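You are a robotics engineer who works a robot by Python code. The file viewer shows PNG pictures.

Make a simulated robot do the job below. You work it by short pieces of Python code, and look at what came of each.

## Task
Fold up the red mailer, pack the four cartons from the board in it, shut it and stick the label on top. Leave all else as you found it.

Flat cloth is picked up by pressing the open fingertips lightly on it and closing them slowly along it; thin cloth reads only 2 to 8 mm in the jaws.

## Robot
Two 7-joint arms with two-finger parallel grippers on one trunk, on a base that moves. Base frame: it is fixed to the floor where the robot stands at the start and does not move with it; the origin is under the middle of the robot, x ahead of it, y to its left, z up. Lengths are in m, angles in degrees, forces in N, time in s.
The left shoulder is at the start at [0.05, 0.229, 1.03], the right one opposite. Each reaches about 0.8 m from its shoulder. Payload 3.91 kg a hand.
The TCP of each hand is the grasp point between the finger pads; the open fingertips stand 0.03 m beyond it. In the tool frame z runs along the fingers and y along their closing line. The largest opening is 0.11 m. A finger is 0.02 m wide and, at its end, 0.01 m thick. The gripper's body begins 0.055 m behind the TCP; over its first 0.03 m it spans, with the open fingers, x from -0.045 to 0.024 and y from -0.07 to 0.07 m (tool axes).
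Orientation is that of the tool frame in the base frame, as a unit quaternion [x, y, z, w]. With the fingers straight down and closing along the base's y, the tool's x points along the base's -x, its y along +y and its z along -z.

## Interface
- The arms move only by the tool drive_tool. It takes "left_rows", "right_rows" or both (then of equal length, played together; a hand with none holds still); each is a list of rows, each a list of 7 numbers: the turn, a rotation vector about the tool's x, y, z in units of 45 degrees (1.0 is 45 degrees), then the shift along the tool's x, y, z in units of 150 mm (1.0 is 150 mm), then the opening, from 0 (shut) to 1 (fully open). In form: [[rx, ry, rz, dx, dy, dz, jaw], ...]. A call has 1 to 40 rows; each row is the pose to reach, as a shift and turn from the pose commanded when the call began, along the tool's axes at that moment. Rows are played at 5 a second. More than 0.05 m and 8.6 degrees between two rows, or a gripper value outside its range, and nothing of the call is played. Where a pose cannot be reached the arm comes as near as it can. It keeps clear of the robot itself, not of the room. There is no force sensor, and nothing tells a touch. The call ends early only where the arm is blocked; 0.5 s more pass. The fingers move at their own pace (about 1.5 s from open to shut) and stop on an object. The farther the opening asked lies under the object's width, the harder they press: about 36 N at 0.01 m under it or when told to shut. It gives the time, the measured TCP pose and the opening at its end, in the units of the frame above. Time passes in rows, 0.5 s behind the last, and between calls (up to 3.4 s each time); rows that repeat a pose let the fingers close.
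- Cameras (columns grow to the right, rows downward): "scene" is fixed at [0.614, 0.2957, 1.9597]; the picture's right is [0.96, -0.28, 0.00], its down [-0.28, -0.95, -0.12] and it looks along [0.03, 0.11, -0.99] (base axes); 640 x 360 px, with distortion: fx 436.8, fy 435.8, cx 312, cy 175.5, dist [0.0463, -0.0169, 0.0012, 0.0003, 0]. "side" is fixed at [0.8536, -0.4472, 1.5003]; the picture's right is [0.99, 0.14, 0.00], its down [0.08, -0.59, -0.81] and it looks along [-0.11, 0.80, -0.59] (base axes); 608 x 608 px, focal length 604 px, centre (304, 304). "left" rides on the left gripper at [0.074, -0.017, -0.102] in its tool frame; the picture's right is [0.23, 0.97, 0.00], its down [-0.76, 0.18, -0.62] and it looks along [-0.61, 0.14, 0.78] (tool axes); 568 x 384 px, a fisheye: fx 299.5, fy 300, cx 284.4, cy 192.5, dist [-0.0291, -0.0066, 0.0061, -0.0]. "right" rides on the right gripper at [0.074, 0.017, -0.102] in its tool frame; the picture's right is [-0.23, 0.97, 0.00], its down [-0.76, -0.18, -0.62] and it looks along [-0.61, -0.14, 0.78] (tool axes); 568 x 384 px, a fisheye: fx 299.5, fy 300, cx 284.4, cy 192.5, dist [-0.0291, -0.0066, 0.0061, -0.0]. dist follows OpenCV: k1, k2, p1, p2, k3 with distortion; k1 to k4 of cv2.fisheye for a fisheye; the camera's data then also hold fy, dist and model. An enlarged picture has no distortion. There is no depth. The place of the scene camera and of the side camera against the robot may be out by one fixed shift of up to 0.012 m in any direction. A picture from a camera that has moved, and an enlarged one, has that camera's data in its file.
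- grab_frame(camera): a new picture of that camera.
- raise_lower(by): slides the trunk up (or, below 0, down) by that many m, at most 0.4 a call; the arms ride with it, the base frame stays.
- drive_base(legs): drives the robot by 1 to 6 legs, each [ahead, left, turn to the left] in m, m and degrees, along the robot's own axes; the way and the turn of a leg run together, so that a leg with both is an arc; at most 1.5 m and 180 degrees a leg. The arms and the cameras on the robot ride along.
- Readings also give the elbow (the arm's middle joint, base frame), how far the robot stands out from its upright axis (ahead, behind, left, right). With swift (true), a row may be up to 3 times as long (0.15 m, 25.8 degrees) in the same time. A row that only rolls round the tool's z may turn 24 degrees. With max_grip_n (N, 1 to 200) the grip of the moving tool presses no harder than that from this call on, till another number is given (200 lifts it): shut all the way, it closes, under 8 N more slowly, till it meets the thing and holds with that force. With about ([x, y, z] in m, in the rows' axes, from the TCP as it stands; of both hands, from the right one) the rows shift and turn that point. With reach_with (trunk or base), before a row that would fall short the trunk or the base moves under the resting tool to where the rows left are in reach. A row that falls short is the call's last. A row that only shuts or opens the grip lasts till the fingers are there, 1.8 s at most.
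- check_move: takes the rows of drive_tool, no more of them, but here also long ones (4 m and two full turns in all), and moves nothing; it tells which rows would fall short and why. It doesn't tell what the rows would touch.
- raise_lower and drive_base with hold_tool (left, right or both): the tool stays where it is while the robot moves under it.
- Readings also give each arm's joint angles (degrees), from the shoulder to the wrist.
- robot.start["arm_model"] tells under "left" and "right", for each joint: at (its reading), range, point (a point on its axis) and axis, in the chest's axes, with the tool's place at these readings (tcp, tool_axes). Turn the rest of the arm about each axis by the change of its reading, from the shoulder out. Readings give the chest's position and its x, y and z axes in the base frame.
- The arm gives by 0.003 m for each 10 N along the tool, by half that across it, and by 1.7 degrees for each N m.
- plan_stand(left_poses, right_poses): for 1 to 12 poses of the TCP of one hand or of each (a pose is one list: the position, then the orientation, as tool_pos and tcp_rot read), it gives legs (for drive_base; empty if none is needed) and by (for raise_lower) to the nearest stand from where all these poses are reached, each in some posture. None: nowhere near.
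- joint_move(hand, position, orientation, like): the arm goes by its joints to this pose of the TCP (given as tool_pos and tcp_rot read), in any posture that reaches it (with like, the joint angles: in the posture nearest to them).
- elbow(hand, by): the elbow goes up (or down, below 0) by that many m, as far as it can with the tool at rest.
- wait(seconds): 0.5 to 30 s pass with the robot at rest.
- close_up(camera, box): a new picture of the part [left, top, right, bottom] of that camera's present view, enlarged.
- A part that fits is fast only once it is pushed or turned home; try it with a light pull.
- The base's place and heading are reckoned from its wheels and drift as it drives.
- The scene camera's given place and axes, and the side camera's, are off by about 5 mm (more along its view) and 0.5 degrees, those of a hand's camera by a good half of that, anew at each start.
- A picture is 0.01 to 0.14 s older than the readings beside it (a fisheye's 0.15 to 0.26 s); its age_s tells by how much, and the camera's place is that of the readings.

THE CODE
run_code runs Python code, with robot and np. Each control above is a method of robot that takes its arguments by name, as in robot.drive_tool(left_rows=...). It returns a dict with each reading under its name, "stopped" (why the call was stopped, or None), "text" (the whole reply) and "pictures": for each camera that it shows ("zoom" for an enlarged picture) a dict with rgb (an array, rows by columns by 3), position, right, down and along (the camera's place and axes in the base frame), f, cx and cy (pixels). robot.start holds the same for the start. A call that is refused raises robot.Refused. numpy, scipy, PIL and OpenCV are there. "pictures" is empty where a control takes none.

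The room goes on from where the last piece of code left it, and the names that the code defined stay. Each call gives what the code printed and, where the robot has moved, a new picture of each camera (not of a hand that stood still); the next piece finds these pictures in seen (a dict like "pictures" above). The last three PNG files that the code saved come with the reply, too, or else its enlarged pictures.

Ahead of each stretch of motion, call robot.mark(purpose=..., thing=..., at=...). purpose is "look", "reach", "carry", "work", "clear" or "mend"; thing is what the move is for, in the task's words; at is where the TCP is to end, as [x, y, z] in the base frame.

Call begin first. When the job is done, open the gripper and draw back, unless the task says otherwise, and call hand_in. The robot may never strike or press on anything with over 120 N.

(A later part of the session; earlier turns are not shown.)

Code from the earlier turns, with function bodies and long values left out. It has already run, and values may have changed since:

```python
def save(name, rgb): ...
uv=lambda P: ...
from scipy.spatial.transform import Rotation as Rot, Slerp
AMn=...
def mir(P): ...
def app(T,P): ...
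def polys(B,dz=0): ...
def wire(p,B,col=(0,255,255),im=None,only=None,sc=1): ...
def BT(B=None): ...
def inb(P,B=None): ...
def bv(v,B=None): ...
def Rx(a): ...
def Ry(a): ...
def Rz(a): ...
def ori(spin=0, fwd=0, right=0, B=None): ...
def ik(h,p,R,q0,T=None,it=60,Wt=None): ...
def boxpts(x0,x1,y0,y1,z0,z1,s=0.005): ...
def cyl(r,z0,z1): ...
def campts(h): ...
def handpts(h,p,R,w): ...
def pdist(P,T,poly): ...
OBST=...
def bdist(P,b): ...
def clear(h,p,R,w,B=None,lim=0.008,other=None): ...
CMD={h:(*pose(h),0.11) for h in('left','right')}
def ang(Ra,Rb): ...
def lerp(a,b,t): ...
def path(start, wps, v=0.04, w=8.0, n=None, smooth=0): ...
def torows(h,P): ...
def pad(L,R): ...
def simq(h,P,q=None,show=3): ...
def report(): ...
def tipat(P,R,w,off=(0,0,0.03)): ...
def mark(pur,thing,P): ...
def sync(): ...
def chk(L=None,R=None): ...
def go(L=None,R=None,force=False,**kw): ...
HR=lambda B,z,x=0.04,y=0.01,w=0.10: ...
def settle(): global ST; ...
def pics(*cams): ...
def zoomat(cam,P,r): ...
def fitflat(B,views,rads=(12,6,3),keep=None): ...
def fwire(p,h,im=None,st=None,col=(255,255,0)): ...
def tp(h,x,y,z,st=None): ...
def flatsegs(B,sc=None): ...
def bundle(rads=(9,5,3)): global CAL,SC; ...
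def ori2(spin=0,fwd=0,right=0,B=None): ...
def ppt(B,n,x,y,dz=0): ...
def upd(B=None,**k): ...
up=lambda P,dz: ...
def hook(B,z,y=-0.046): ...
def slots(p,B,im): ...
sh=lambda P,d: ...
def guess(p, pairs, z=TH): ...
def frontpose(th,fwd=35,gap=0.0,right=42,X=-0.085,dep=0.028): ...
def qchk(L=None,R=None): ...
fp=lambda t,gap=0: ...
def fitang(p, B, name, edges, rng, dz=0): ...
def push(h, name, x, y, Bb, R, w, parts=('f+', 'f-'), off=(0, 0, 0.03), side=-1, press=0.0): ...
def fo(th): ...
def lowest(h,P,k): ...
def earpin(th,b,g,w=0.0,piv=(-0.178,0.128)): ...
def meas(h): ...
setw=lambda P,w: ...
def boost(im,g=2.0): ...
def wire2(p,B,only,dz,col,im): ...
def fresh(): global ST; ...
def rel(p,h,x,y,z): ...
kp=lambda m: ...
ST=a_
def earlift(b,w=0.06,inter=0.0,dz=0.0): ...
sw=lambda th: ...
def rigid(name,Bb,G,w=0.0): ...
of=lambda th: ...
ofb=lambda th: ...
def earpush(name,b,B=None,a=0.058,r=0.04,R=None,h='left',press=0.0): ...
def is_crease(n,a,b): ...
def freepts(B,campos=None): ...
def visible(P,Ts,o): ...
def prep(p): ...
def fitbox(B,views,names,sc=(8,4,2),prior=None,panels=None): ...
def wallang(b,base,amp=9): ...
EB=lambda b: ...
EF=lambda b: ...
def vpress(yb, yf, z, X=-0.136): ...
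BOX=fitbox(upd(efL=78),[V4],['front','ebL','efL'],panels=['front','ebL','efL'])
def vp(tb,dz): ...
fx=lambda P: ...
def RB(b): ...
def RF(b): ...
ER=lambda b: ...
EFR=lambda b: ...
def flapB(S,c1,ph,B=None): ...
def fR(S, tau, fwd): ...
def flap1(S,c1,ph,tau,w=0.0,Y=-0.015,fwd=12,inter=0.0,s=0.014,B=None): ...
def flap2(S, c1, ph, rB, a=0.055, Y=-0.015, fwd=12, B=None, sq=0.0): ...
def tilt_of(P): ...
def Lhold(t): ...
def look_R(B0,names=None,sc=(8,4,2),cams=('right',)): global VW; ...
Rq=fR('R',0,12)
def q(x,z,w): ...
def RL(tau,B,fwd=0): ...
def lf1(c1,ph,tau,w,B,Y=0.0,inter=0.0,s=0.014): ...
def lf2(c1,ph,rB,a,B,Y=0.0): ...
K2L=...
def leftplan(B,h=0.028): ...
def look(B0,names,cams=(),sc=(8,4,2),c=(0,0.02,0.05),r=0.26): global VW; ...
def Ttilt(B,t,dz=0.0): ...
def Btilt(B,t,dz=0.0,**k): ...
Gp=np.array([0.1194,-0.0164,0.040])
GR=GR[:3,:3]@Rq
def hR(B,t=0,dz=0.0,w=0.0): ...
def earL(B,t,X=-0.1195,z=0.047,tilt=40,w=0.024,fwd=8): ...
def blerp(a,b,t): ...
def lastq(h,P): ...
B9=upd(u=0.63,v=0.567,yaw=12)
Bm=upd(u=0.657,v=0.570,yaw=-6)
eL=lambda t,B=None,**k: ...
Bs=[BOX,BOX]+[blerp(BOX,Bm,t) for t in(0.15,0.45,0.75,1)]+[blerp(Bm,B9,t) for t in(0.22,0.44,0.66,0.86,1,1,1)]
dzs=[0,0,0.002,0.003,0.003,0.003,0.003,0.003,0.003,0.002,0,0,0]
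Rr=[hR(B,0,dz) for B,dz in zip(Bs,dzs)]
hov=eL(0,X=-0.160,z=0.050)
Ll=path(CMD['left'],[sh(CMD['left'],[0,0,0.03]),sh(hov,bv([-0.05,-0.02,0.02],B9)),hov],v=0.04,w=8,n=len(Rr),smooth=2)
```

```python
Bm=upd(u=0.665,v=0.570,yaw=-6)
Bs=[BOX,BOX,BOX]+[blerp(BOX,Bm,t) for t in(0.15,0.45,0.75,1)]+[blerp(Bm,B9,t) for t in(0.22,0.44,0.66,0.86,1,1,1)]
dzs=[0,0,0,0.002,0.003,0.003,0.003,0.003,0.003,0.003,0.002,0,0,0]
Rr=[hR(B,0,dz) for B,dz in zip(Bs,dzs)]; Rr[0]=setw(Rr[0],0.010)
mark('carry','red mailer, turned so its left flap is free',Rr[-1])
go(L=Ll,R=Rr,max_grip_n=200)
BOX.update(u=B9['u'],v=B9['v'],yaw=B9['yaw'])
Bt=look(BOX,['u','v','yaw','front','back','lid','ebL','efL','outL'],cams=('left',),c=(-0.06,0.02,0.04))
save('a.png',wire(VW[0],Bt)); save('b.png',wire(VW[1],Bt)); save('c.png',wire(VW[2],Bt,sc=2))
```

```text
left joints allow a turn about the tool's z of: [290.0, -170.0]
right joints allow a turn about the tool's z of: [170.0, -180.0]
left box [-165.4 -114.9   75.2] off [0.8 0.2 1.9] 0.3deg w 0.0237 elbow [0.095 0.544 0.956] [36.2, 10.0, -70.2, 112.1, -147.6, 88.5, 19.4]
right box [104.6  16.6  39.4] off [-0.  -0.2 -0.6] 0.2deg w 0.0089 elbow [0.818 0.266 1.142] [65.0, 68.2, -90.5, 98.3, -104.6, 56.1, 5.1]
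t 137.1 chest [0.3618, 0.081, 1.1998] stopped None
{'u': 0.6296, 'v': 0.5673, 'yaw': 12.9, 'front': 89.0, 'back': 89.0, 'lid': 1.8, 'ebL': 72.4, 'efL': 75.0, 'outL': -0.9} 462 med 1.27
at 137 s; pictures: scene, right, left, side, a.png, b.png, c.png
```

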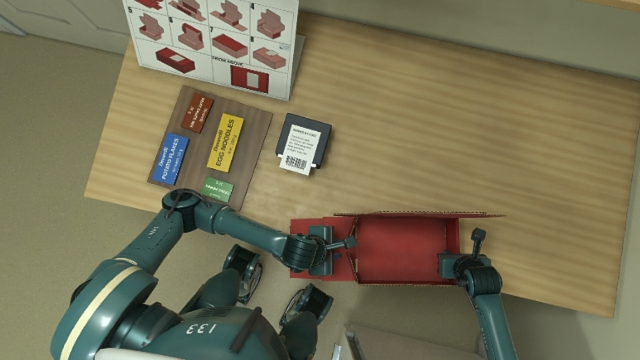

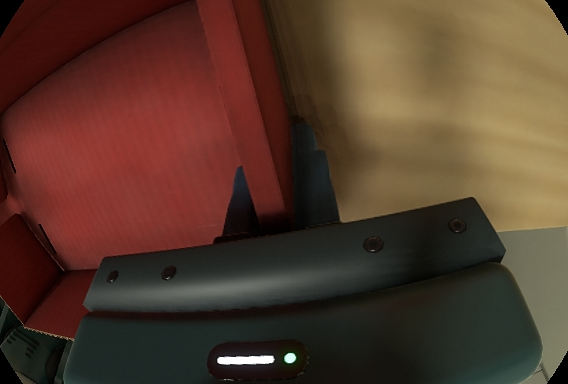

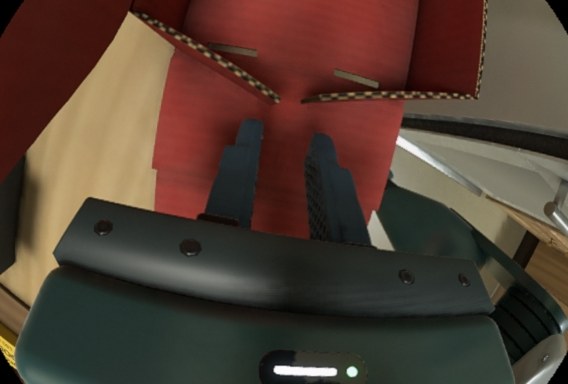

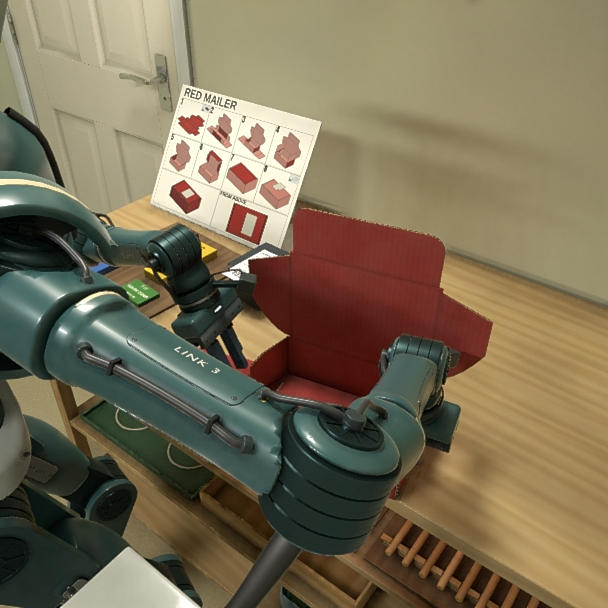

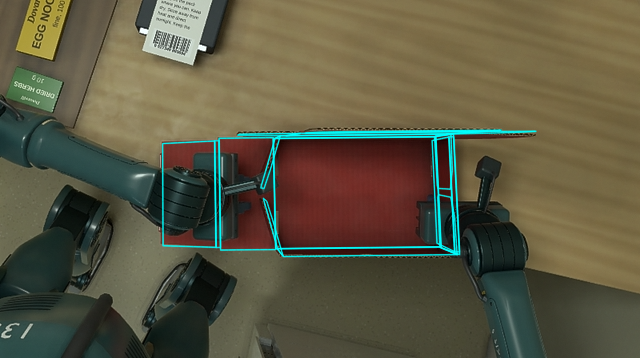

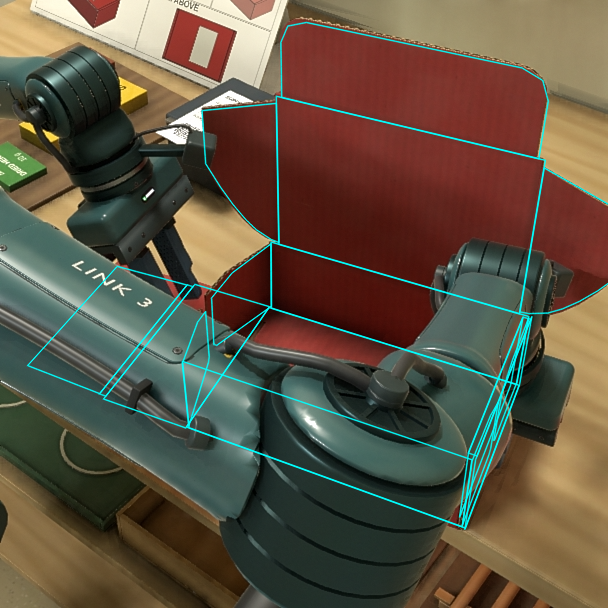

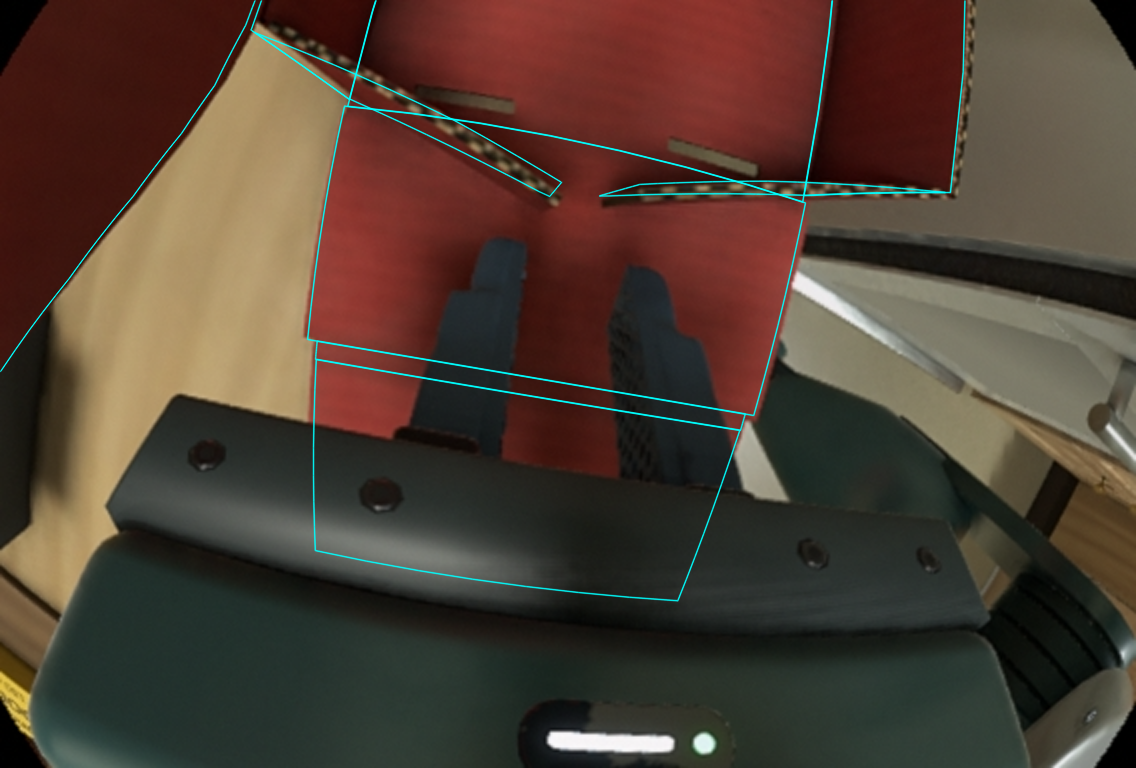

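```python
BOX.update(u=Bt['u'],v=Bt['v'],yaw=Bt['yaw'],front=89,back=89,lid=1.8)
B9=upd()
Gp=inb(CMD['right'][0]);GR=BT()[:3,:3].T@CMD['right'][1];print(Gp)
def eL(t,X=-0.1205,z=0.047):
    R=ori2(90,0,24,B9);return tipat(app(Ttilt(B9,t),[X,-0.002,z]),R,0.024,(0.01,0,0.03))
ts=[0,0,0,2,7,14,21,28,34,39,42]
Ll=[eL(0,-0.145,0.049),eL(0,-0.130),eL(0)]+[eL(t) for t in ts[3:]]
Rr=[hR(B9,t,-0.003*min(1,t/20)) for t in ts]
for l,r_,t in zip(Ll,Rr,ts): print(t,clear('left',*l,B=Btilt(B9,t,ebL=95,efL=95),lim=0.012,other=r_))
mark('work','left ears and left side flap of the mailer',Rr[-1])
go(L=Ll,R=Rr)
def lookT(t,**k):
    global VW
    c=app(Ttilt(B9,t),[-0.08,0.02,0.06]);VW=[zoomat('scene',c,0.24),zoomat('side',c,0.26)]+pics('left')
    return fitbox(Btilt(B9,t,**k),VW,['u','v','z','yaw','ry','lid','ebL','efL','outL'])
Bt=lookT(42,ebL=95,efL=95)
save('a.png',wire(VW[0],Bt)); save('b.png',wire(VW[1],Bt)); save('c.png',wire(VW[2],Bt,sc=2))
```

```text
[ 0.1194 -0.0187  0.04  ]
0 {}
0 {}
0 {'f+:efL': 3.9, 'f-:ebL': 4.2}
2 {'f+:efL': 3.9, 'f-:ebL': 4.2}
7 {'f+:efL': 3.9, 'f-:ebL': 4.2}
14 {'f+:efL': 3.9, 'f-:ebL': 4.2}
21 {'f+:efL': 3.7, 'f-:ebL': 4.0}
28 {'f+:efL': 0.7, 'f-:ebL': 1.1}
34 {'f+:efL': -1.3, 'f-:ebL': -1.4}
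39 {'f+:efL': -1.3, 'f-:ebL': -1.4}
42 {'f+:efL': -1.3, 'f-:ebL': -1.4}
left joints allow a turn about the tool's z of: [280.0, -170.0]
right joints allow a turn about the tool's z of: [140.0, -240.0]
left box [-173.9   -1.    59.6] off [-1.1  1.  -0.5] 0.5deg w 0.0237 elbow [0.098 0.538 0.951] [35.7, 9.0, -71.7, 109.5, -149.1, 86.3, 19.9]
right box [ 31.5 -18.  189.1] off [ 0.1  0.7 -0. ] 0.6deg w 0.0089 elbow [0.806 0.332 1.154] [77.5, 57.4, -92.4, 134.1, -141.6, 106.7, 40.6]
t 139.8 chest [0.3609, 0.0798, 1.1973] stopped None
{'u': 0.5971, 'v': 0.5589, 'z': 0.8799, 'yaw': 10.5, 'ry': -42.0, 'lid': 3.6, 'ebL': 76.9, 'efL': 36.2, 'outL': 39.6} 365 med 1.73
at 140 s; pictures: scene, right, left, side, a.png, b.png, c.png
```

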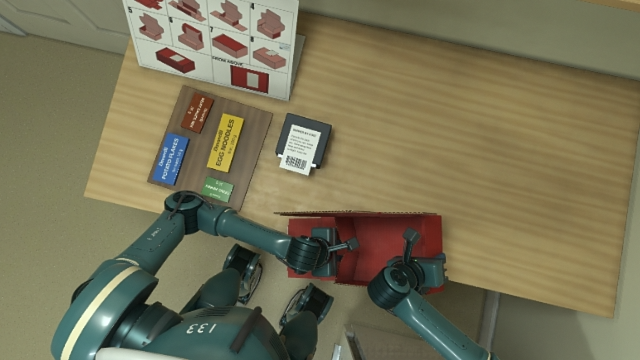

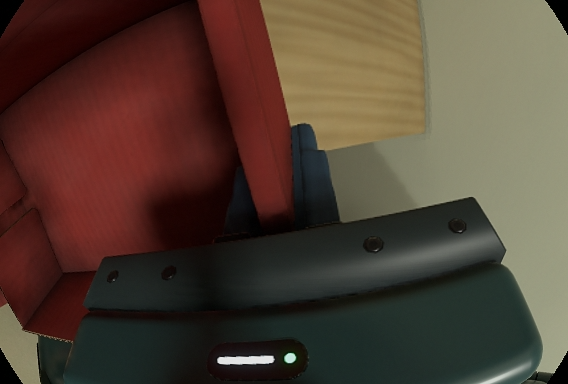

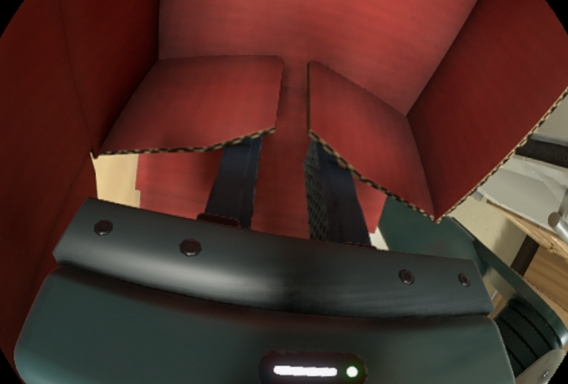

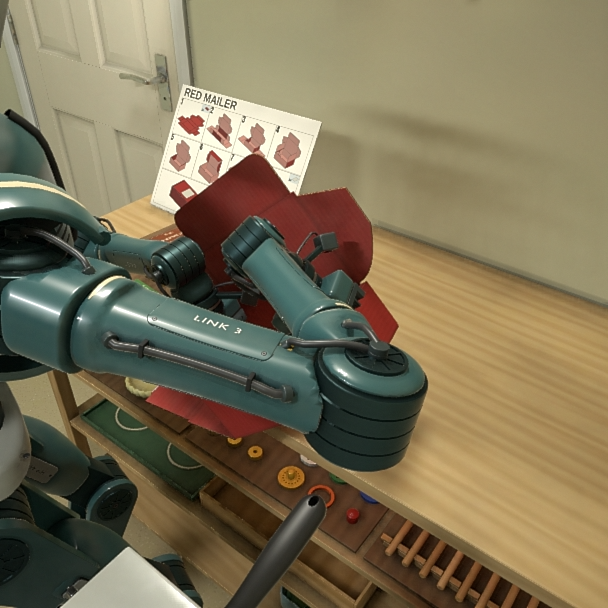

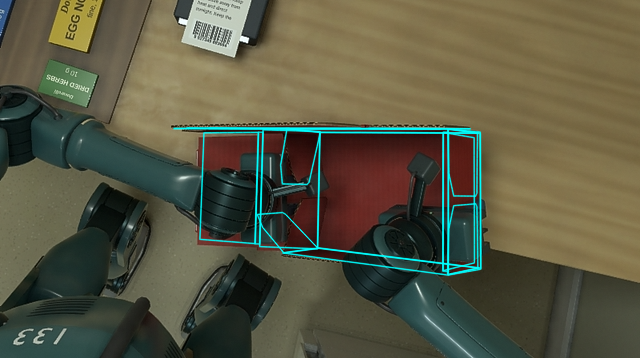

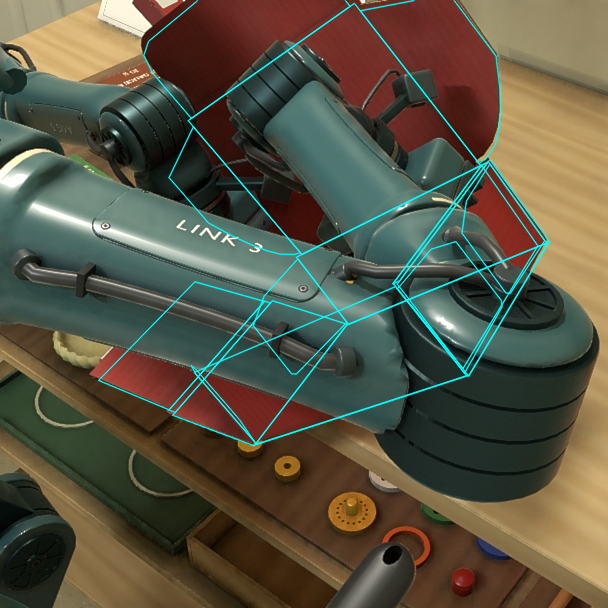

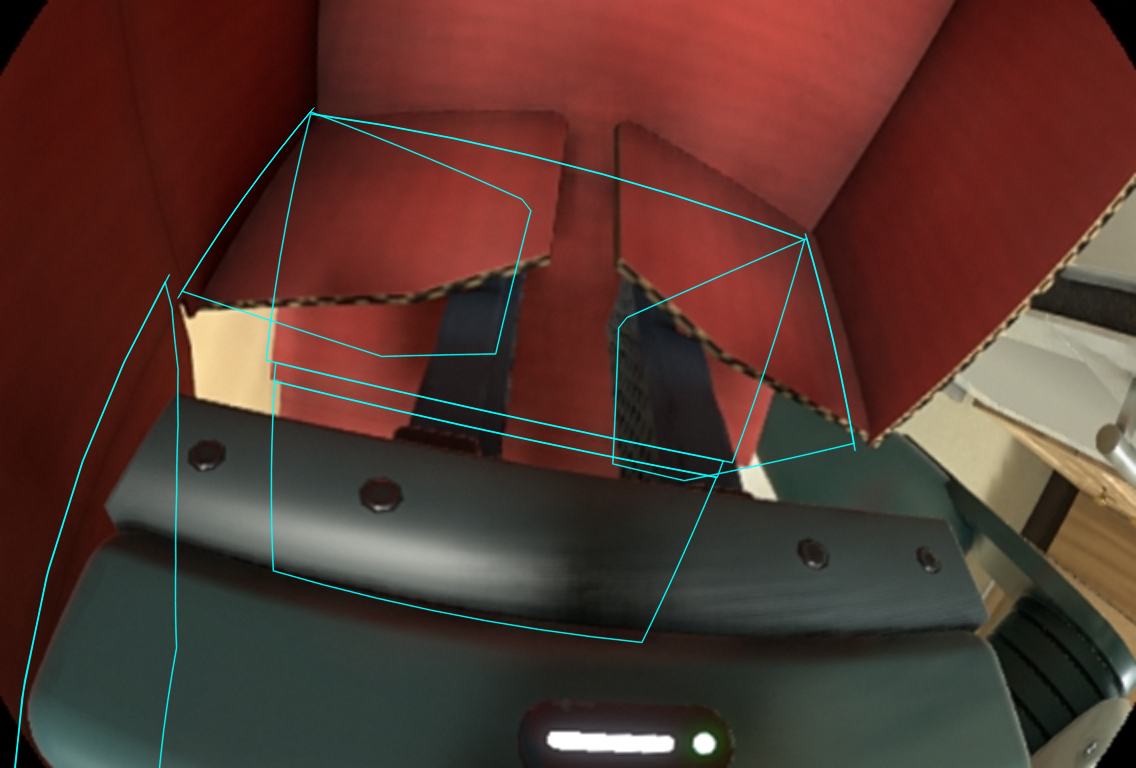

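```python
B0=Btilt(B9,42,-0.002,ebL=100,efL=100)
Bt=fitbox(B0,VW,['u','v','z','yaw','ry','outL'],sc=(4,2),panels=['base','front','back','outL','inL','lid','tuck','duR','duL'])
print({k:round(B0[k],4) for k in('u','v','z','yaw','ry')})
for n,x in(('outL',-0.1227),('inL',-0.29)): print(n,np.round(inb(ppt(Bt,n,x,0))*1e3,1))
save('a.png',wire(VW[0],Bt)); save('c.png',wire(VW[2],Bt,sc=2))
YL=-0.005
P0=lf1(0,0,20,0,B9,Y=YL); pre=sh(P0,bv([-0.016,0,0.0]))
c=CMD['left']
w1=sh(c,bv([-0.028,-0.004,0.008])); w2=sh(lerp(w1,pre,0.85),bv([-0.02,-0.02,0.042]))
Ll=path(c,[w1],v=0.015)+path(w1,[w2,pre],v=0.03,w=8.2,smooth=1)
for l in Ll: print(np.round(inb(l[0])*1e3),clear('left',*l,B=upd(Bt,ebL=84,efL=84),lim=0.012,other=CMD['right']))
print(qchk(Ll))
```

```text
{'u': 0.6011, 'v': 0.557, 'z': 0.8824, 'yaw': 11.2, 'ry': -42.9, 'outL': 43.8} 248 med 1.54
{'u': np.float64(0.5989), 'v': np.float64(0.5602), 'z': np.float64(0.8801), 'yaw': 12.9199, 'ry': -42}
outL [-120.    -1.     0.4]
inL [-287.2    4.     2.9]
[-187.   -4.   64.] {'f+:efL': -1.4, 'f-:ebL': -1.4}
[-201.   -6.   68.] {'f+:efL': 7.1, 'f-:ebL': 9.1}
[-213.   -8.   68.] {}
[-225.  -10.   67.] {}
[-237.  -12.   66.] {}
[-249.  -14.   66.] {}
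[-261.  -15.   65.] {}
[-273.  -17.   65.] {}
[-286.  -19.   64.] {}
[-297.  -20.   62.] {}
[-307.  -20.   57.] {}
[-317.  -20.   52.] {}
[-322.  -15.   37.] {}
[-321.   -5.   12.] {'f-:table': 11.2}
(True, '')
at 140 s; pictures: scene, side, a.png, c.png
```

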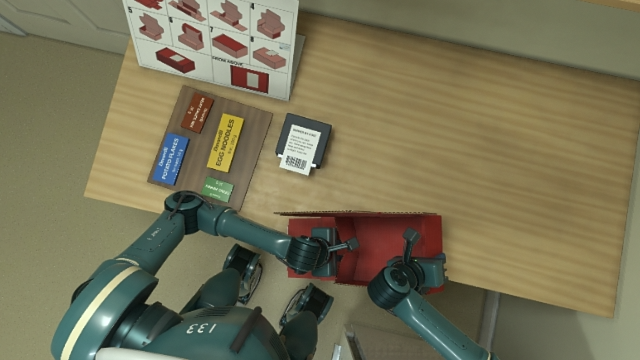

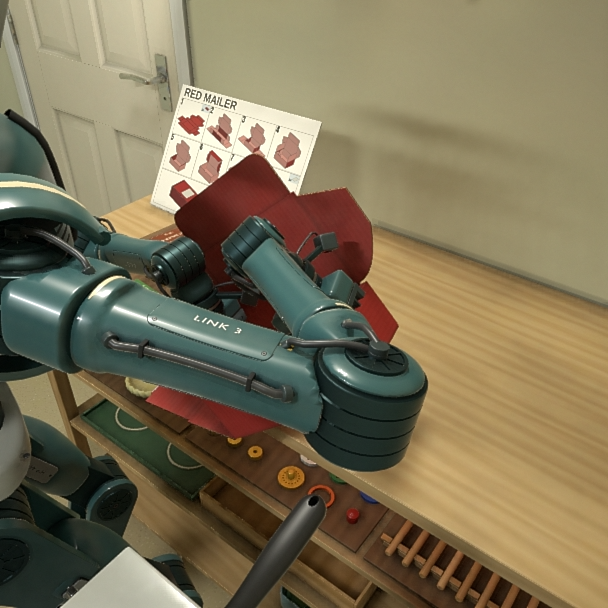

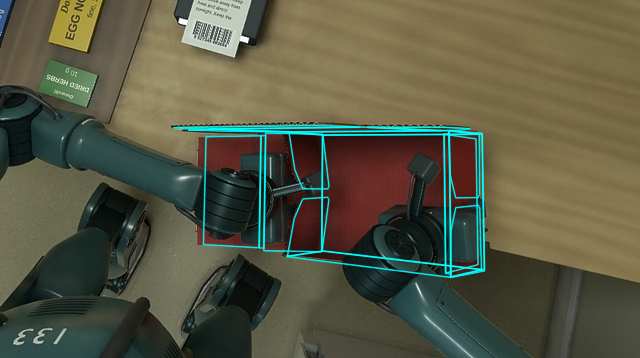

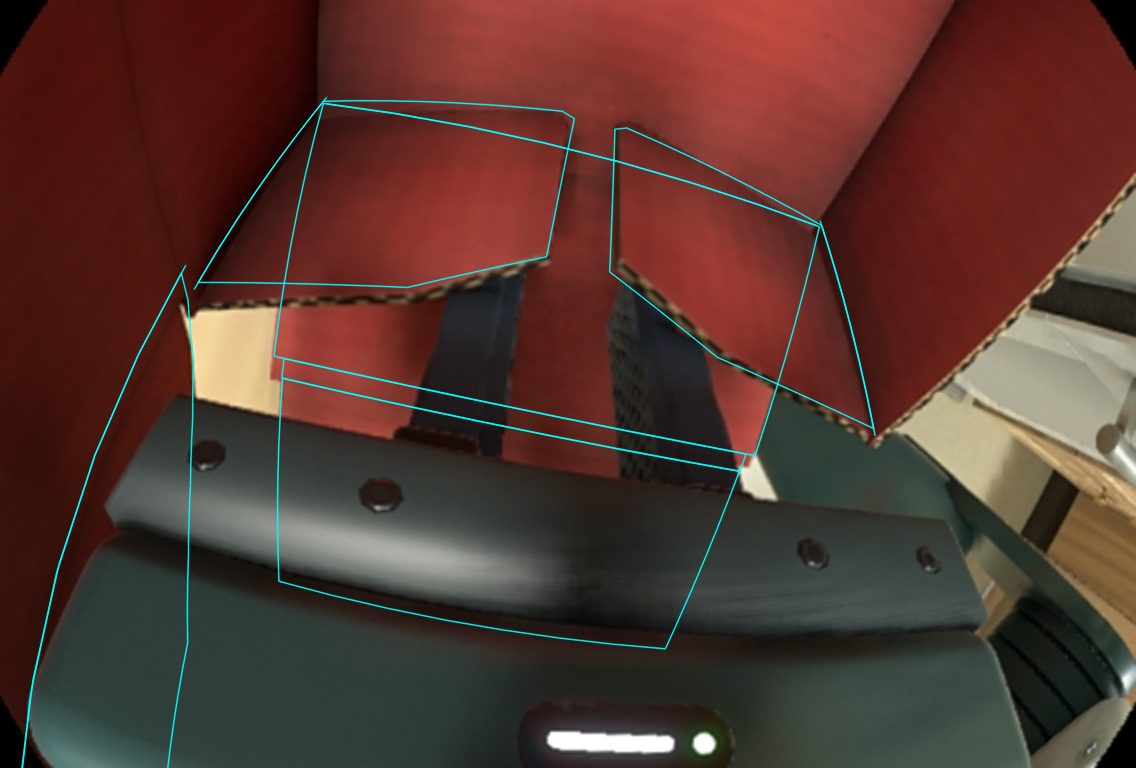

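```python
pre=sh(P0,bv([-0.021,0,0.0]))
w2=sh(lerp(w1,pre,0.85),bv([-0.022,-0.02,0.042]))
Ll=path(c,[w1],v=0.015)+path(w1,[w2,pre],v=0.03,w=8.2,smooth=1)
mark('reach','left side flap of the mailer',Ll[-1])
go(L=Ll)
c_=app(Ttilt(B9,42),[-0.08,0.02,0.06]);VW=[zoomat('scene',c_,0.24),zoomat('side',c_,0.26)]+pics('left')
B0=Btilt(upd(B9,u=B9['u']-0.005,v=B9['v']-0.001),42,-0.001,ebL=86,efL=86)
save('a.png',wire(VW[0],B0)); save('c.png',fwire(VW[2],'left') if 0 else wire(VW[2],B0,sc=2))
```

```text
left joints allow a turn about the tool's z of: [180.0, -260.0]
left box [-326.1   -4.3   12.2] off [-0.2  0.7  0.6] 0.5deg w 0.0 elbow [-0.028  0.592  1.024] [50.3, 35.4, -101.6, 129.5, -149.8, 70.3, -49.4]
right box [ 31.1 -18.2 189.4] off [-0.4  0.5  0.3] 0.7deg w 0.0089 elbow [0.806 0.332 1.154] [77.5, 57.4, -92.4, 134.2, -141.8, 106.8, 40.7]
t 143.0 chest [0.3608, 0.0798, 1.1973] stopped None
at 143 s; pictures: scene, left, side, a.png, c.png
```

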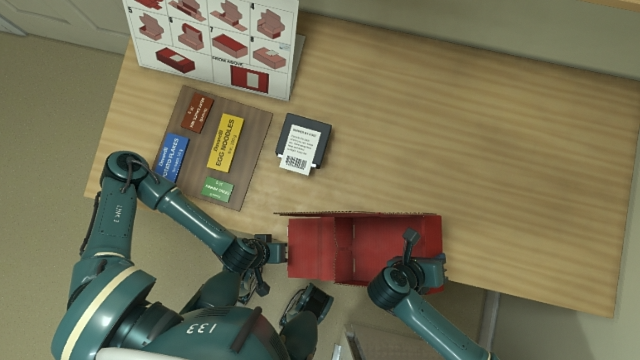

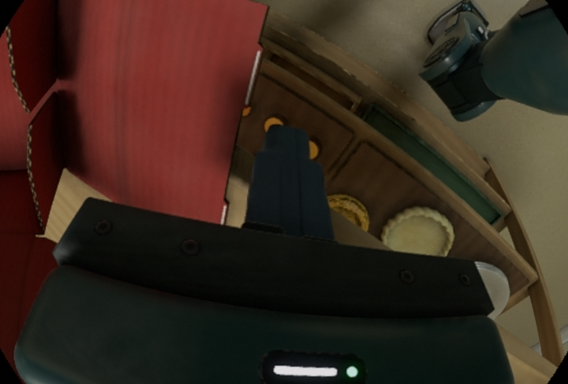

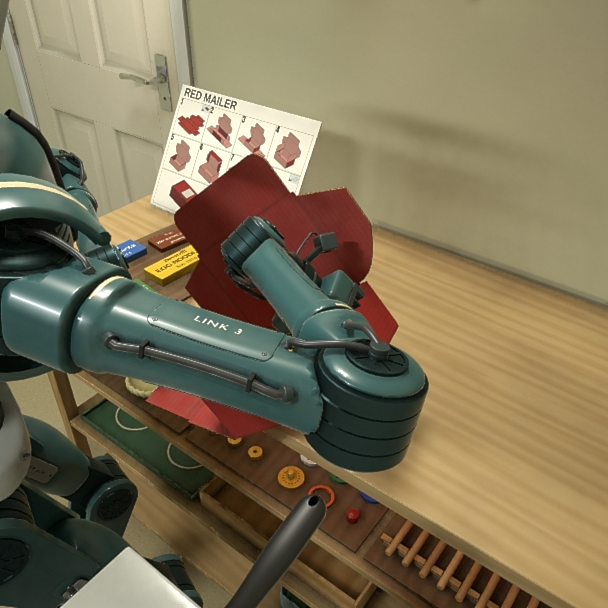

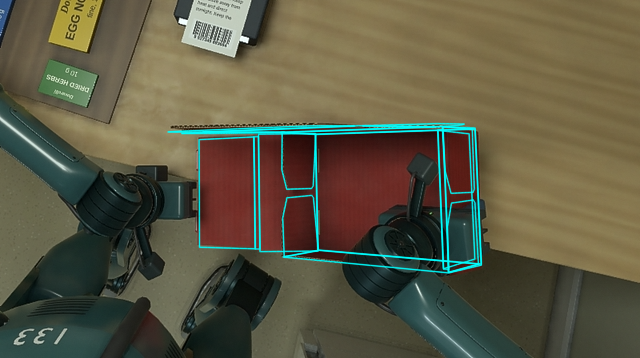

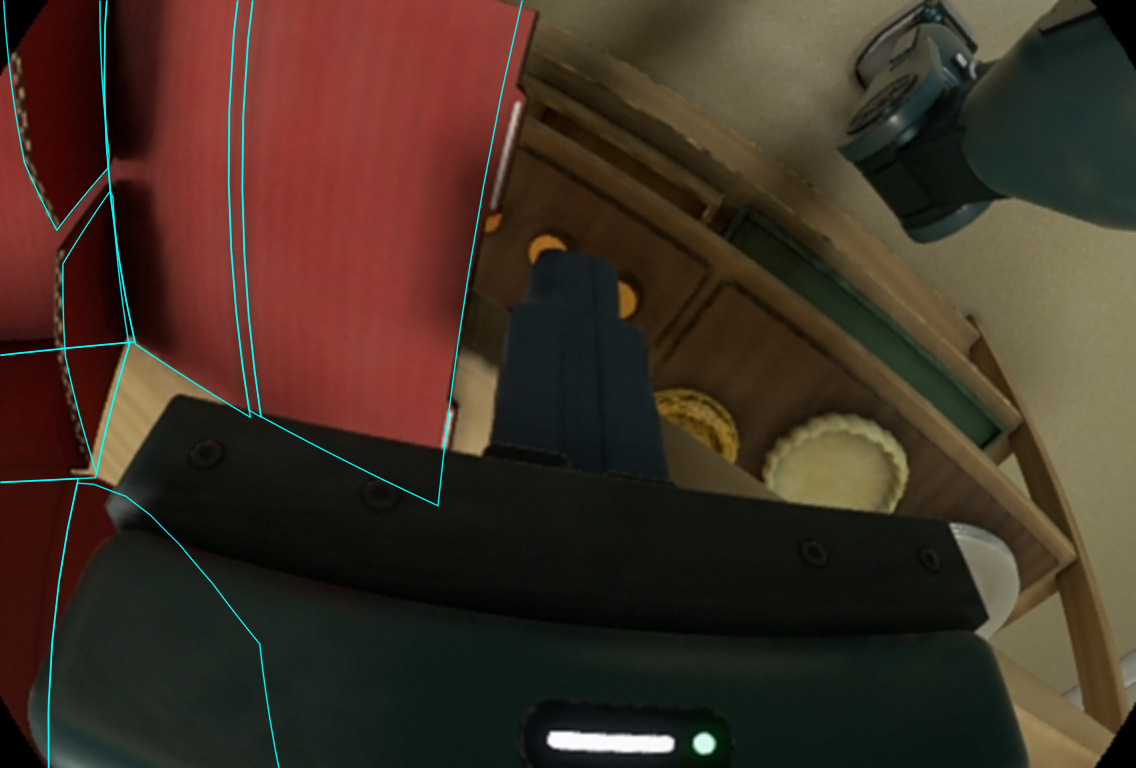

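```python
KT=[(0,0,20,0,42),(0,14,20,0,42),(0,28,20,0,42),(0,42,20,0,42),(0,55,20,0,42),(3,65,22,0,40),(10,68,24,0,34),(18,69,27,.004,26),(26,70,31,.012,18),(34,71,36,.022,10),(42,73,42,.035,3),(48,76,47,.048,0)]
def Bh(t): 
    d=uv(bv([-0.005*t/42,0,0]));return upd(B9,u=B9['u']+d[0],v=B9['v']+d[1])
def stepT(k,inter=0.002): return lf1(*k[:4],Bh(k[4]),Y=YL,inter=inter),hR(B9,k[4],-0.003*min(1,k[4]/20))
def sub(K,n=2): return [tuple(np.array(a)+(np.array(b)-np.array(a))*j/n) for a,b in zip(K,K[1:]) for j in range(1,n+1)]
ks=[KT[0]]+sub(KT[:2],2)+KT[2:5]+sub(KT[4:8],1)
S_=[stepT(k) for k in ks];Ll=[lerp(CMD['left'],S_[0][0],0.6)]+[s[0] for s in S_];Rr=[CMD['right']]+[s[1] for s in S_]
for l,r_,k in zip(Ll[1:],Rr[1:],ks): print(np.round(inb(l[0])*1e3),clear('left',*l,B=Btilt(Bh(k[4]),k[4],outL=k[0]+k[4],spL=k[1]/2,inL=k[1]/2,ebL=87,efL=87),lim=0.012,other=r_))
mark('work','left side flap of the mailer',Ll[-1])
go(L=Ll,R=Rr)
def showT(k,fit=()):
    global VW,Bt
    c_=app(Ttilt(B9,k[4]),[-0.1,0.02,0.06]);VW=[zoomat('scene',c_,0.2),zoomat('side',c_,0.24)]+pics('left')
    Bt=Btilt(Bh(k[4]),k[4],outL=k[0]+k[4],spL=k[1]/2,inL=k[1]/2,ebL=87,efL=87)
    if fit: Bt=fitbox(Bt,VW,list(fit),sc=(4,2))
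    save('a.png',np.vstack([VW[0]['rgb'],wire(VW[0],Bt)])); save('c.png',wire(VW[2],Bt,sc=2))
showT(ks[-1])
```

```text
[-308.   -5.   12.] {'f+:inL': 8.0, 'f+:table': 10.4, 'f-:inL': -1.3, 'f-:table': 8.3}
[-308.   -5.   22.] {'f+:inL': 8.0, 'f+:table': 10.3, 'f-:inL': -1.5, 'f-:table': 8.2}
[-306.   -5.   32.] {'f+:inL': 8.0, 'f+:table': 10.7, 'f-:inL': -1.3, 'f-:table': 10.6}
[-299.   -5.   51.] {'f+:inL': 8.0, 'f-:inL': -0.8}
[-288.   -5.   68.] {'f+:inL': 8.0, 'f-:inL': -0.4}
[-275.   -5.   81.] {'f+:inL': 8.0, 'f-:inL': -1.2}
[-259.   -5.   94.] {'f+:inL': 8.0, 'f-:inL': -1.0}
[-246.   -5.  105.] {'f+:inL': 7.8, 'f-:inL': -1.2}
[-235.   -5.  116.] {'f+:inL': 10.8, 'f-:inL': -1.0}
left joints allow a turn about the tool's z of: [210.0, -260.0]
right joints allow a turn about the tool's z of: [150.0, -210.0]
left box [-235.7   -2.7  116.8] off [-0.9  2.3  0.7] 0.2deg w 0.0038 elbow [0.053 0.626 1.048] [60.1, 22.2, -89.1, 128.7, -136.6, 79.1, -46.6]
right box [ 76.5 -19.6 140.5] off [-1.6 -0.9  1.3] 0.4deg w 0.0089 elbow [0.821 0.277 1.157] [73.3, 67.4, -89.7, 124.2, -132.6, 84.0, 31.2]
t 145.6 chest [0.3608, 0.0799, 1.1973] stopped None
at 146 s; pictures: scene, right, left, side, a.png, c.png
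```

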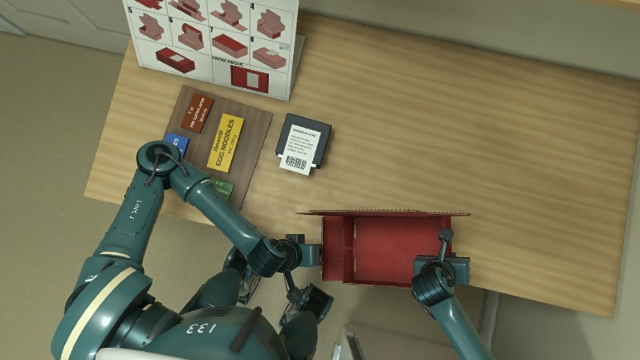

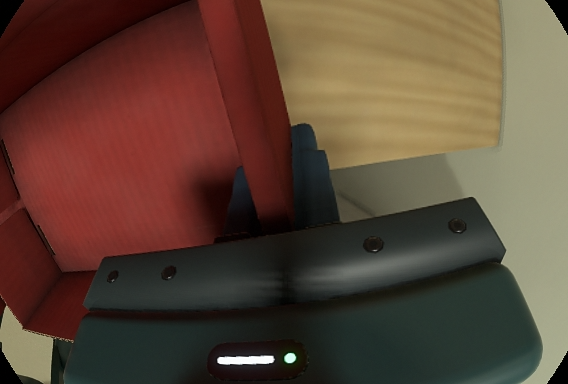

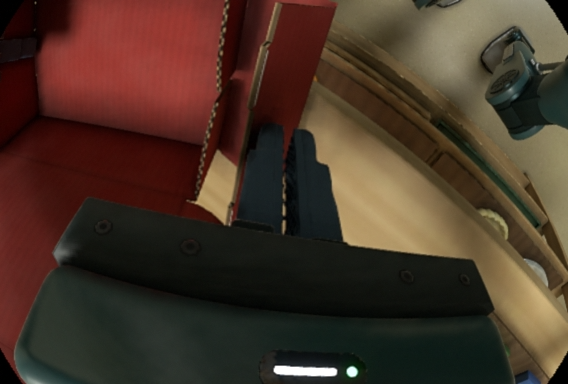

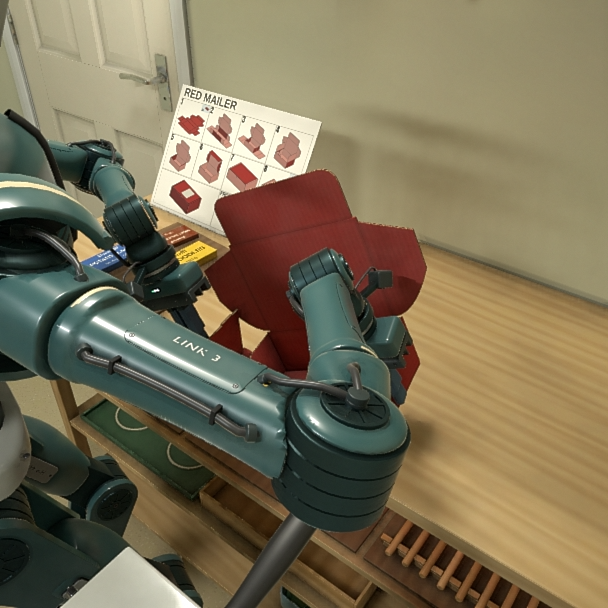

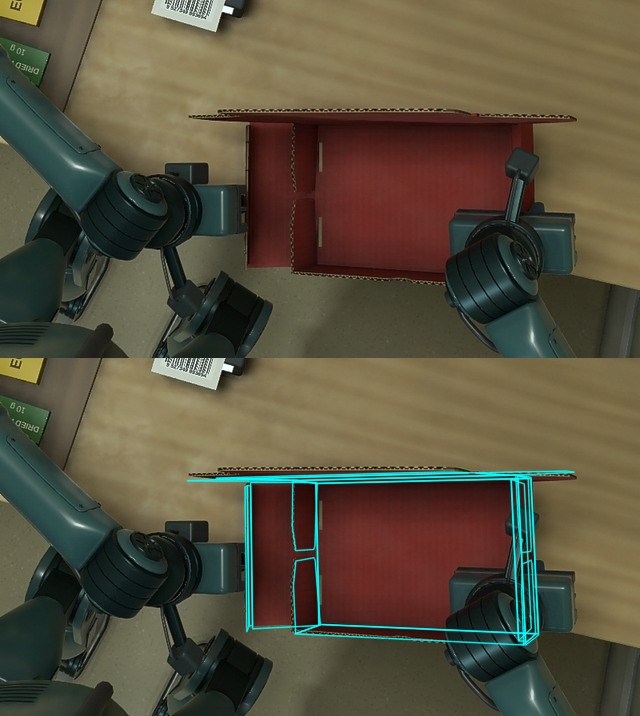

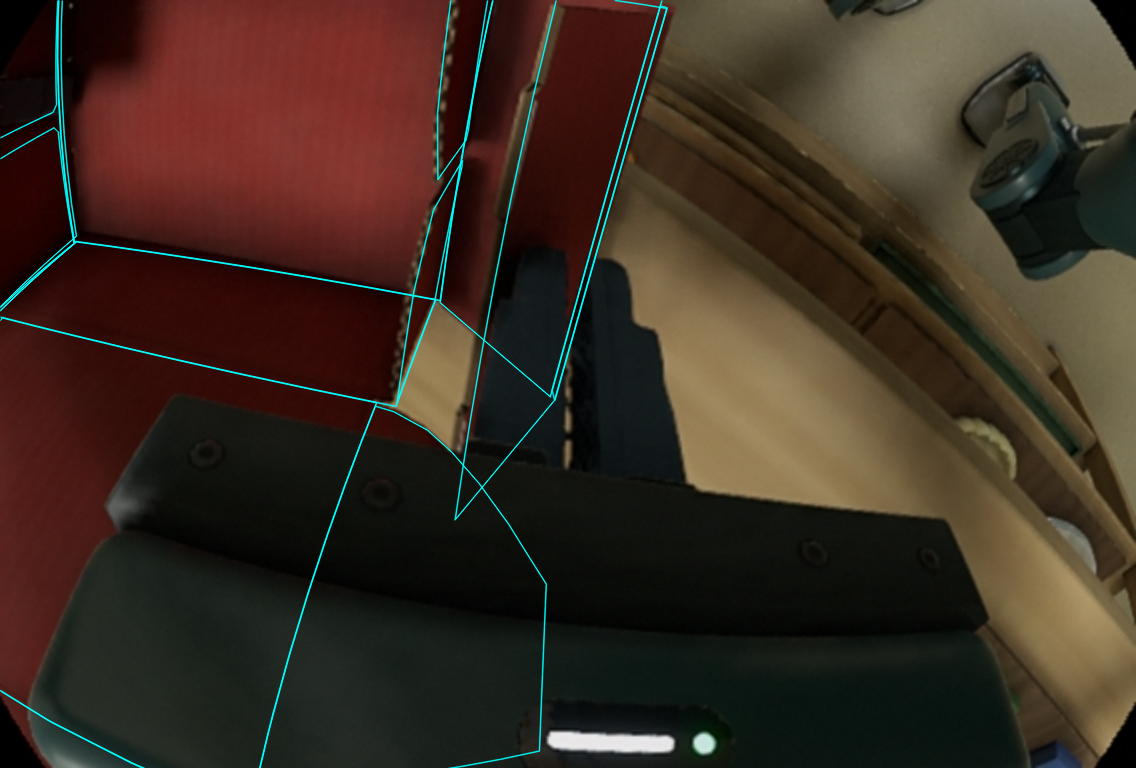

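```python
ks=KT[8:]+[(51,86,53,.066,0)]
S_=[stepT(k,0.001) for k in ks];Ll=[s[0] for s in S_];Rr=[s[1] for s in S_]
Ll+=[lf2(*K2L[0],B9,Y=YL),lf2(*K2L[1],B9,Y=YL)]
Rr[-2]=up(Rr[-2],-0.001);Rr[-1]=up(Rr[-1],-0.002)
print([round(ang(a[1],b[1]),1) for a,b in zip([CMD['left']]+Ll,Ll)],[round(ang(a[1],b[1]),1) for a,b in zip([CMD['right']]+Rr,Rr)],[round(a[2]*1e3) for a in Ll])
Ll=Ll[:3]+path(Ll[2],Ll[3:],v=0.010,w=4)
print(len(Ll),[round(a[2]*1e3) for a in Ll])
Rr=Rr[:3]+[Rr[3],Rr[4]]
mark('work','left side flap of the mailer',Ll[-1])
go(L=Ll,R=Rr)
BOX.update(ebL=87,efL=87)
Bt=look(flapB('L',62,82),['u','v','yaw','lid','outL','spL','inL'],cams=('left',),c=(-0.05,0.02,0.04),r=0.22,sc=(4,2))
save('a.png',np.vstack([VW[0]['rgb'],wire(VW[0],Bt)])); save('c.png',wire(VW[2],Bt,sc=2))
```

```text
[np.float64(4.0), np.float64(5.0), np.float64(6.0), np.float64(5.0), np.float64(6.0), np.float64(3.6), np.float64(3.6)] [np.float64(8.0), np.float64(8.0), np.float64(7.0), np.float64(3.0), np.float64(0.0)] [12, 22, 35, 48, 66, 65, 66]
9 [12, 22, 35, 44, 52, 60, 66, 66, 66]
left joints allow a turn about the tool's z of: [110.0, -270.0]
right joints allow a turn about the tool's z of: [170.0, -180.0]
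left box [-161.7   -3.7  105.4] off [-1.7  1.3  0. ] 0.3deg w 0.0666 elbow [0.051 0.451 0.899] [14.2, 12.5, -57.9, 120.6, -163.7, 63.1, -84.5]
right box [119.6 -18.2  40.2] off [0.2 0.5 2.2] 0.5deg w 0.0089 elbow [0.818 0.267 1.142] [65.6, 68.1, -91.4, 98.4, -104.7, 55.6, 5.9]
t 148.5 chest [0.3627, 0.0797, 1.1968] stopped None
{'u': 0.6271, 'v': 0.5671, 'yaw': 11.7, 'lid': 1.5, 'outL': 64.6, 'spL': 39.9, 'inL': 39.5} 411 med 1.73
at 148 s; pictures: scene, right, left, side, a.png, c.png
```

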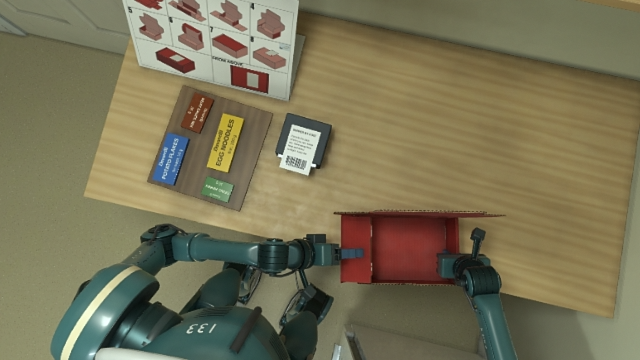

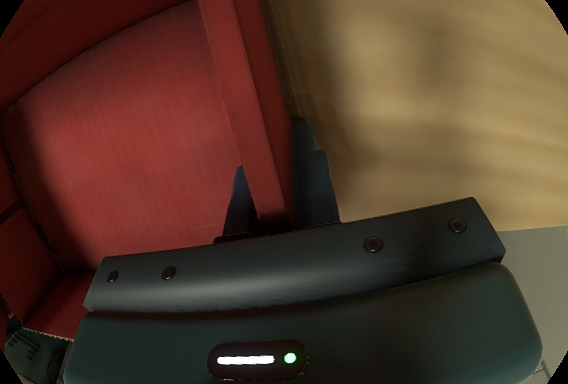

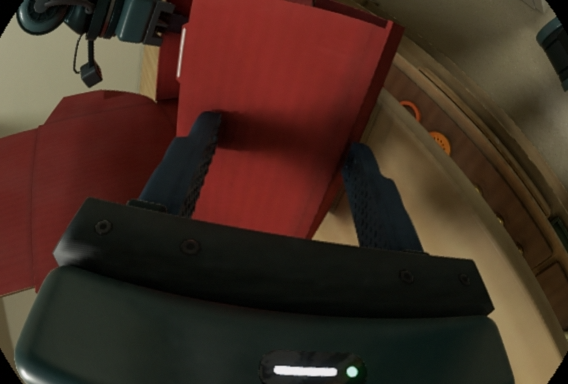

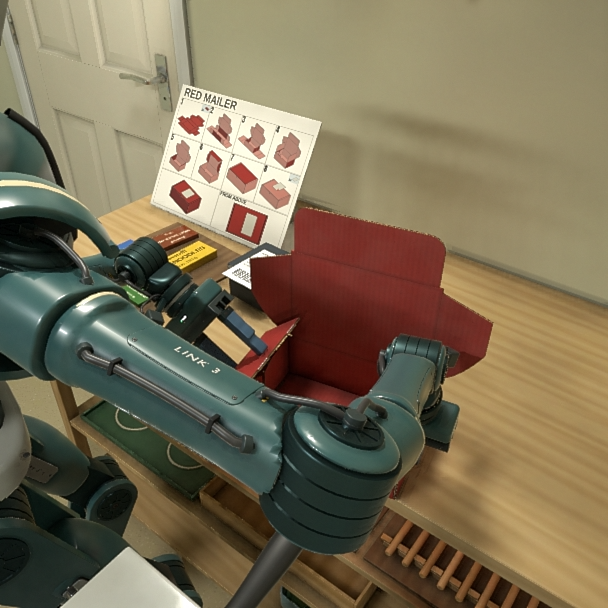

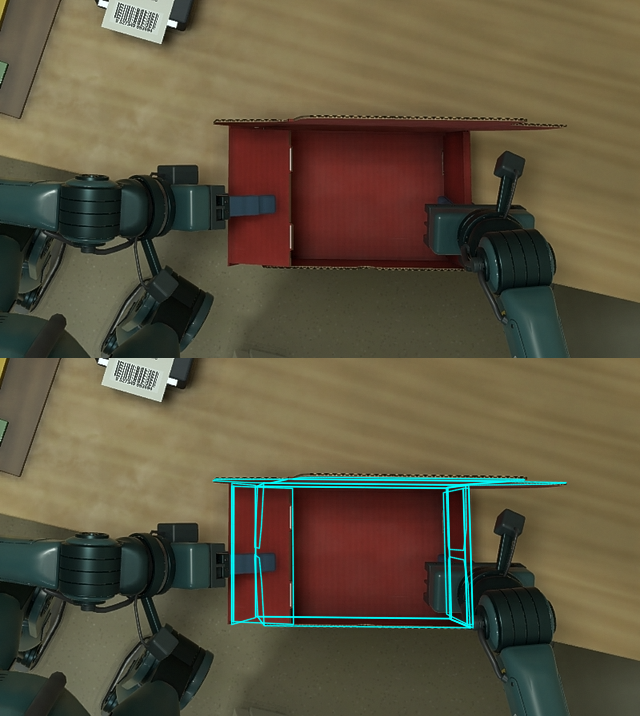

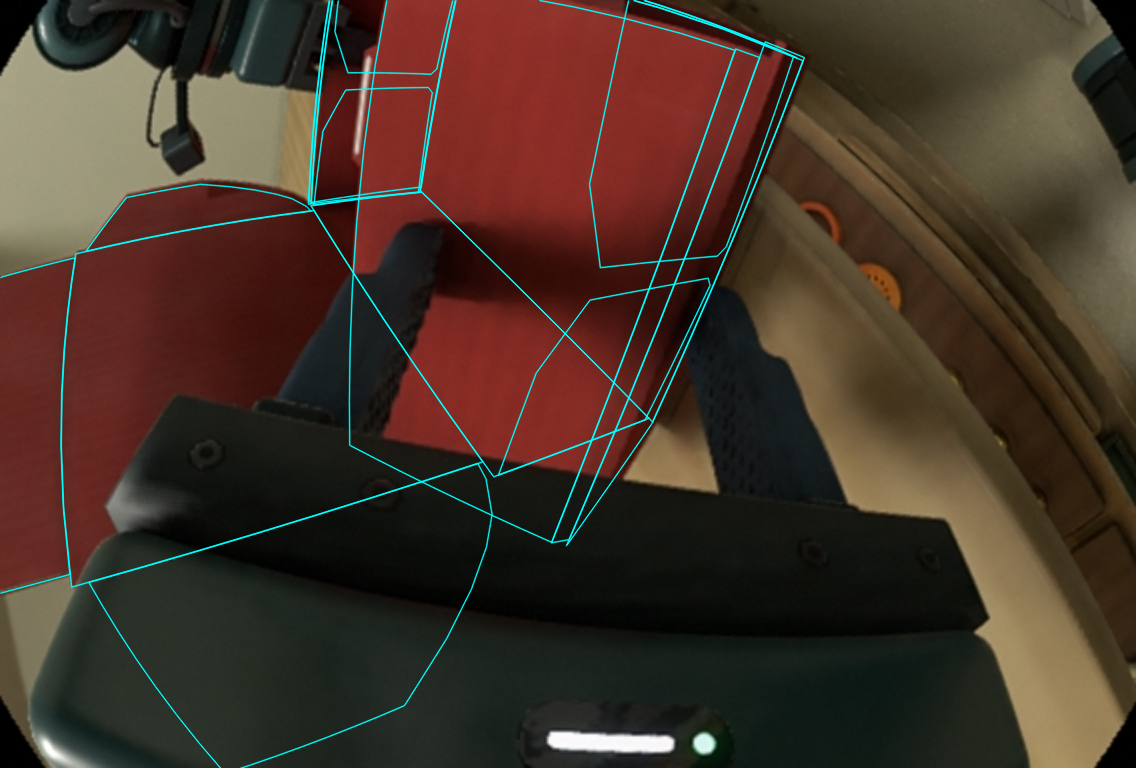

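```python
BOX.update(u=0.6278,v=0.5671,yaw=11.9,lid=1.5,ebL=90,efL=90); B9=upd()
wps=[lf2(*k,B9,Y=YL) for k in K2L[2:]]
for k,p in zip(K2L[2:],wps): print(k,np.round(inb(p[0])*1e3,1),round(p[2]*1e3,1),{a:b for a,b in clear('left',*p,B=flapB('L',*k[:2]),lim=0.015,other=CMD['right']).items() if a[-1]!='L' or a[0]!='f'})
Ll=path(CMD['left'],wps,v=0.009,w=5); print(len(Ll),[round(r_[2]*1e3) for r_ in Ll])
simq('left',Ll,show=4)
mark('work','left side flap of the mailer',Ll[-1])
go(L=Ll)
Bt=look(flapB('L',89,160),['u','v','yaw','lid','outL','inL'],cams=('left',),c=(-0.05,0.02,0.04),r=0.22,sc=(4,2))
save('a.png',np.vstack([VW[0]['rgb'],wire(VW[0],Bt)])); save('c.png',wire(VW[2],Bt,sc=2))
```

```text
(74, 72, 0.068, 0.055) [-143.3   -5.   112. ] 68.5 {}
(84, 63, 0.068, 0.055) [-129.    -5.   115.1] 70.3 {}
(88.5, 62, 0.068, 0.055) [-120.7   -5.   115.4] 70.5 {}
(89, 75, 0.068, 0.055) [-112.4   -5.   112.9] 67.9 {}
(89, 90, 0.066, 0.055) [-105.6   -5.   107.1] 65.0 {}
(89, 105, 0.062, 0.056) [-100.5   -5.    98.9] 62.2 {}
(89, 120, 0.05, 0.06) [-98.9  -5.   85. ] 60.3 {}
(89, 135, 0.036, 0.064) [-100.8   -5.    69.9] 54.1 {}
(89, 150, 0.023, 0.068) [-105.3   -5.    56. ] 43.2 {}
(89, 160, 0.0175, 0.07) [-108.6   -5.    49.4] 33.4 {}
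17 [67, 69, 70, 70, 70, 69, 68, 66, 65, 64, 62, 61, 59, 56, 51, 44, 33]
left 0 [  17   10  -58  119 -163   67  -85] err 0mm 0 elbow [0.07 0.46 0.9 ]
left 4 [  25    1  -59  111 -160   81  -83] err 0mm 0 elbow [0.13 0.48 0.92]
left 8 [  34   -9  -59   97 -155   99  -82] err 0mm 0 elbow [0.19 0.5  0.95]
left 12 [  38  -16  -60   82 -153  106  -83] err 0mm 0 elbow [0.23 0.51 0.97]
left 16 [  37  -16  -62   76 -154  105  -84] err 0mm 0 elbow [0.23 0.5  0.97]
left joints allow a turn about the tool's z of: [110.0, -130.0]
left box [-108.7   -5.5   50.5] off [-0.1 -0.5  1.1] 0.4deg w 0.0335 elbow [0.22  0.564 1.016] [52.1, -11.3, -78.5, 76.3, -131.2, 95.7, -71.3]
right box [121.7 -16.6  40.2] off [0.1 0.1 2.2] 0.5deg w 0.0089 elbow [0.818 0.267 1.142] [65.7, 68.2, -91.3, 98.5, -104.8, 55.7, 5.8]
t 152.3 chest [0.3628, 0.0801, 1.1964] stopped None
{'u': 0.6277, 'v': 0.5677, 'yaw': 12.0, 'lid': 1.7, 'outL': 90.2, 'inL': 79.1} 336 med 2.09
at 152 s; pictures: scene, left, side, a.png, c.png
```

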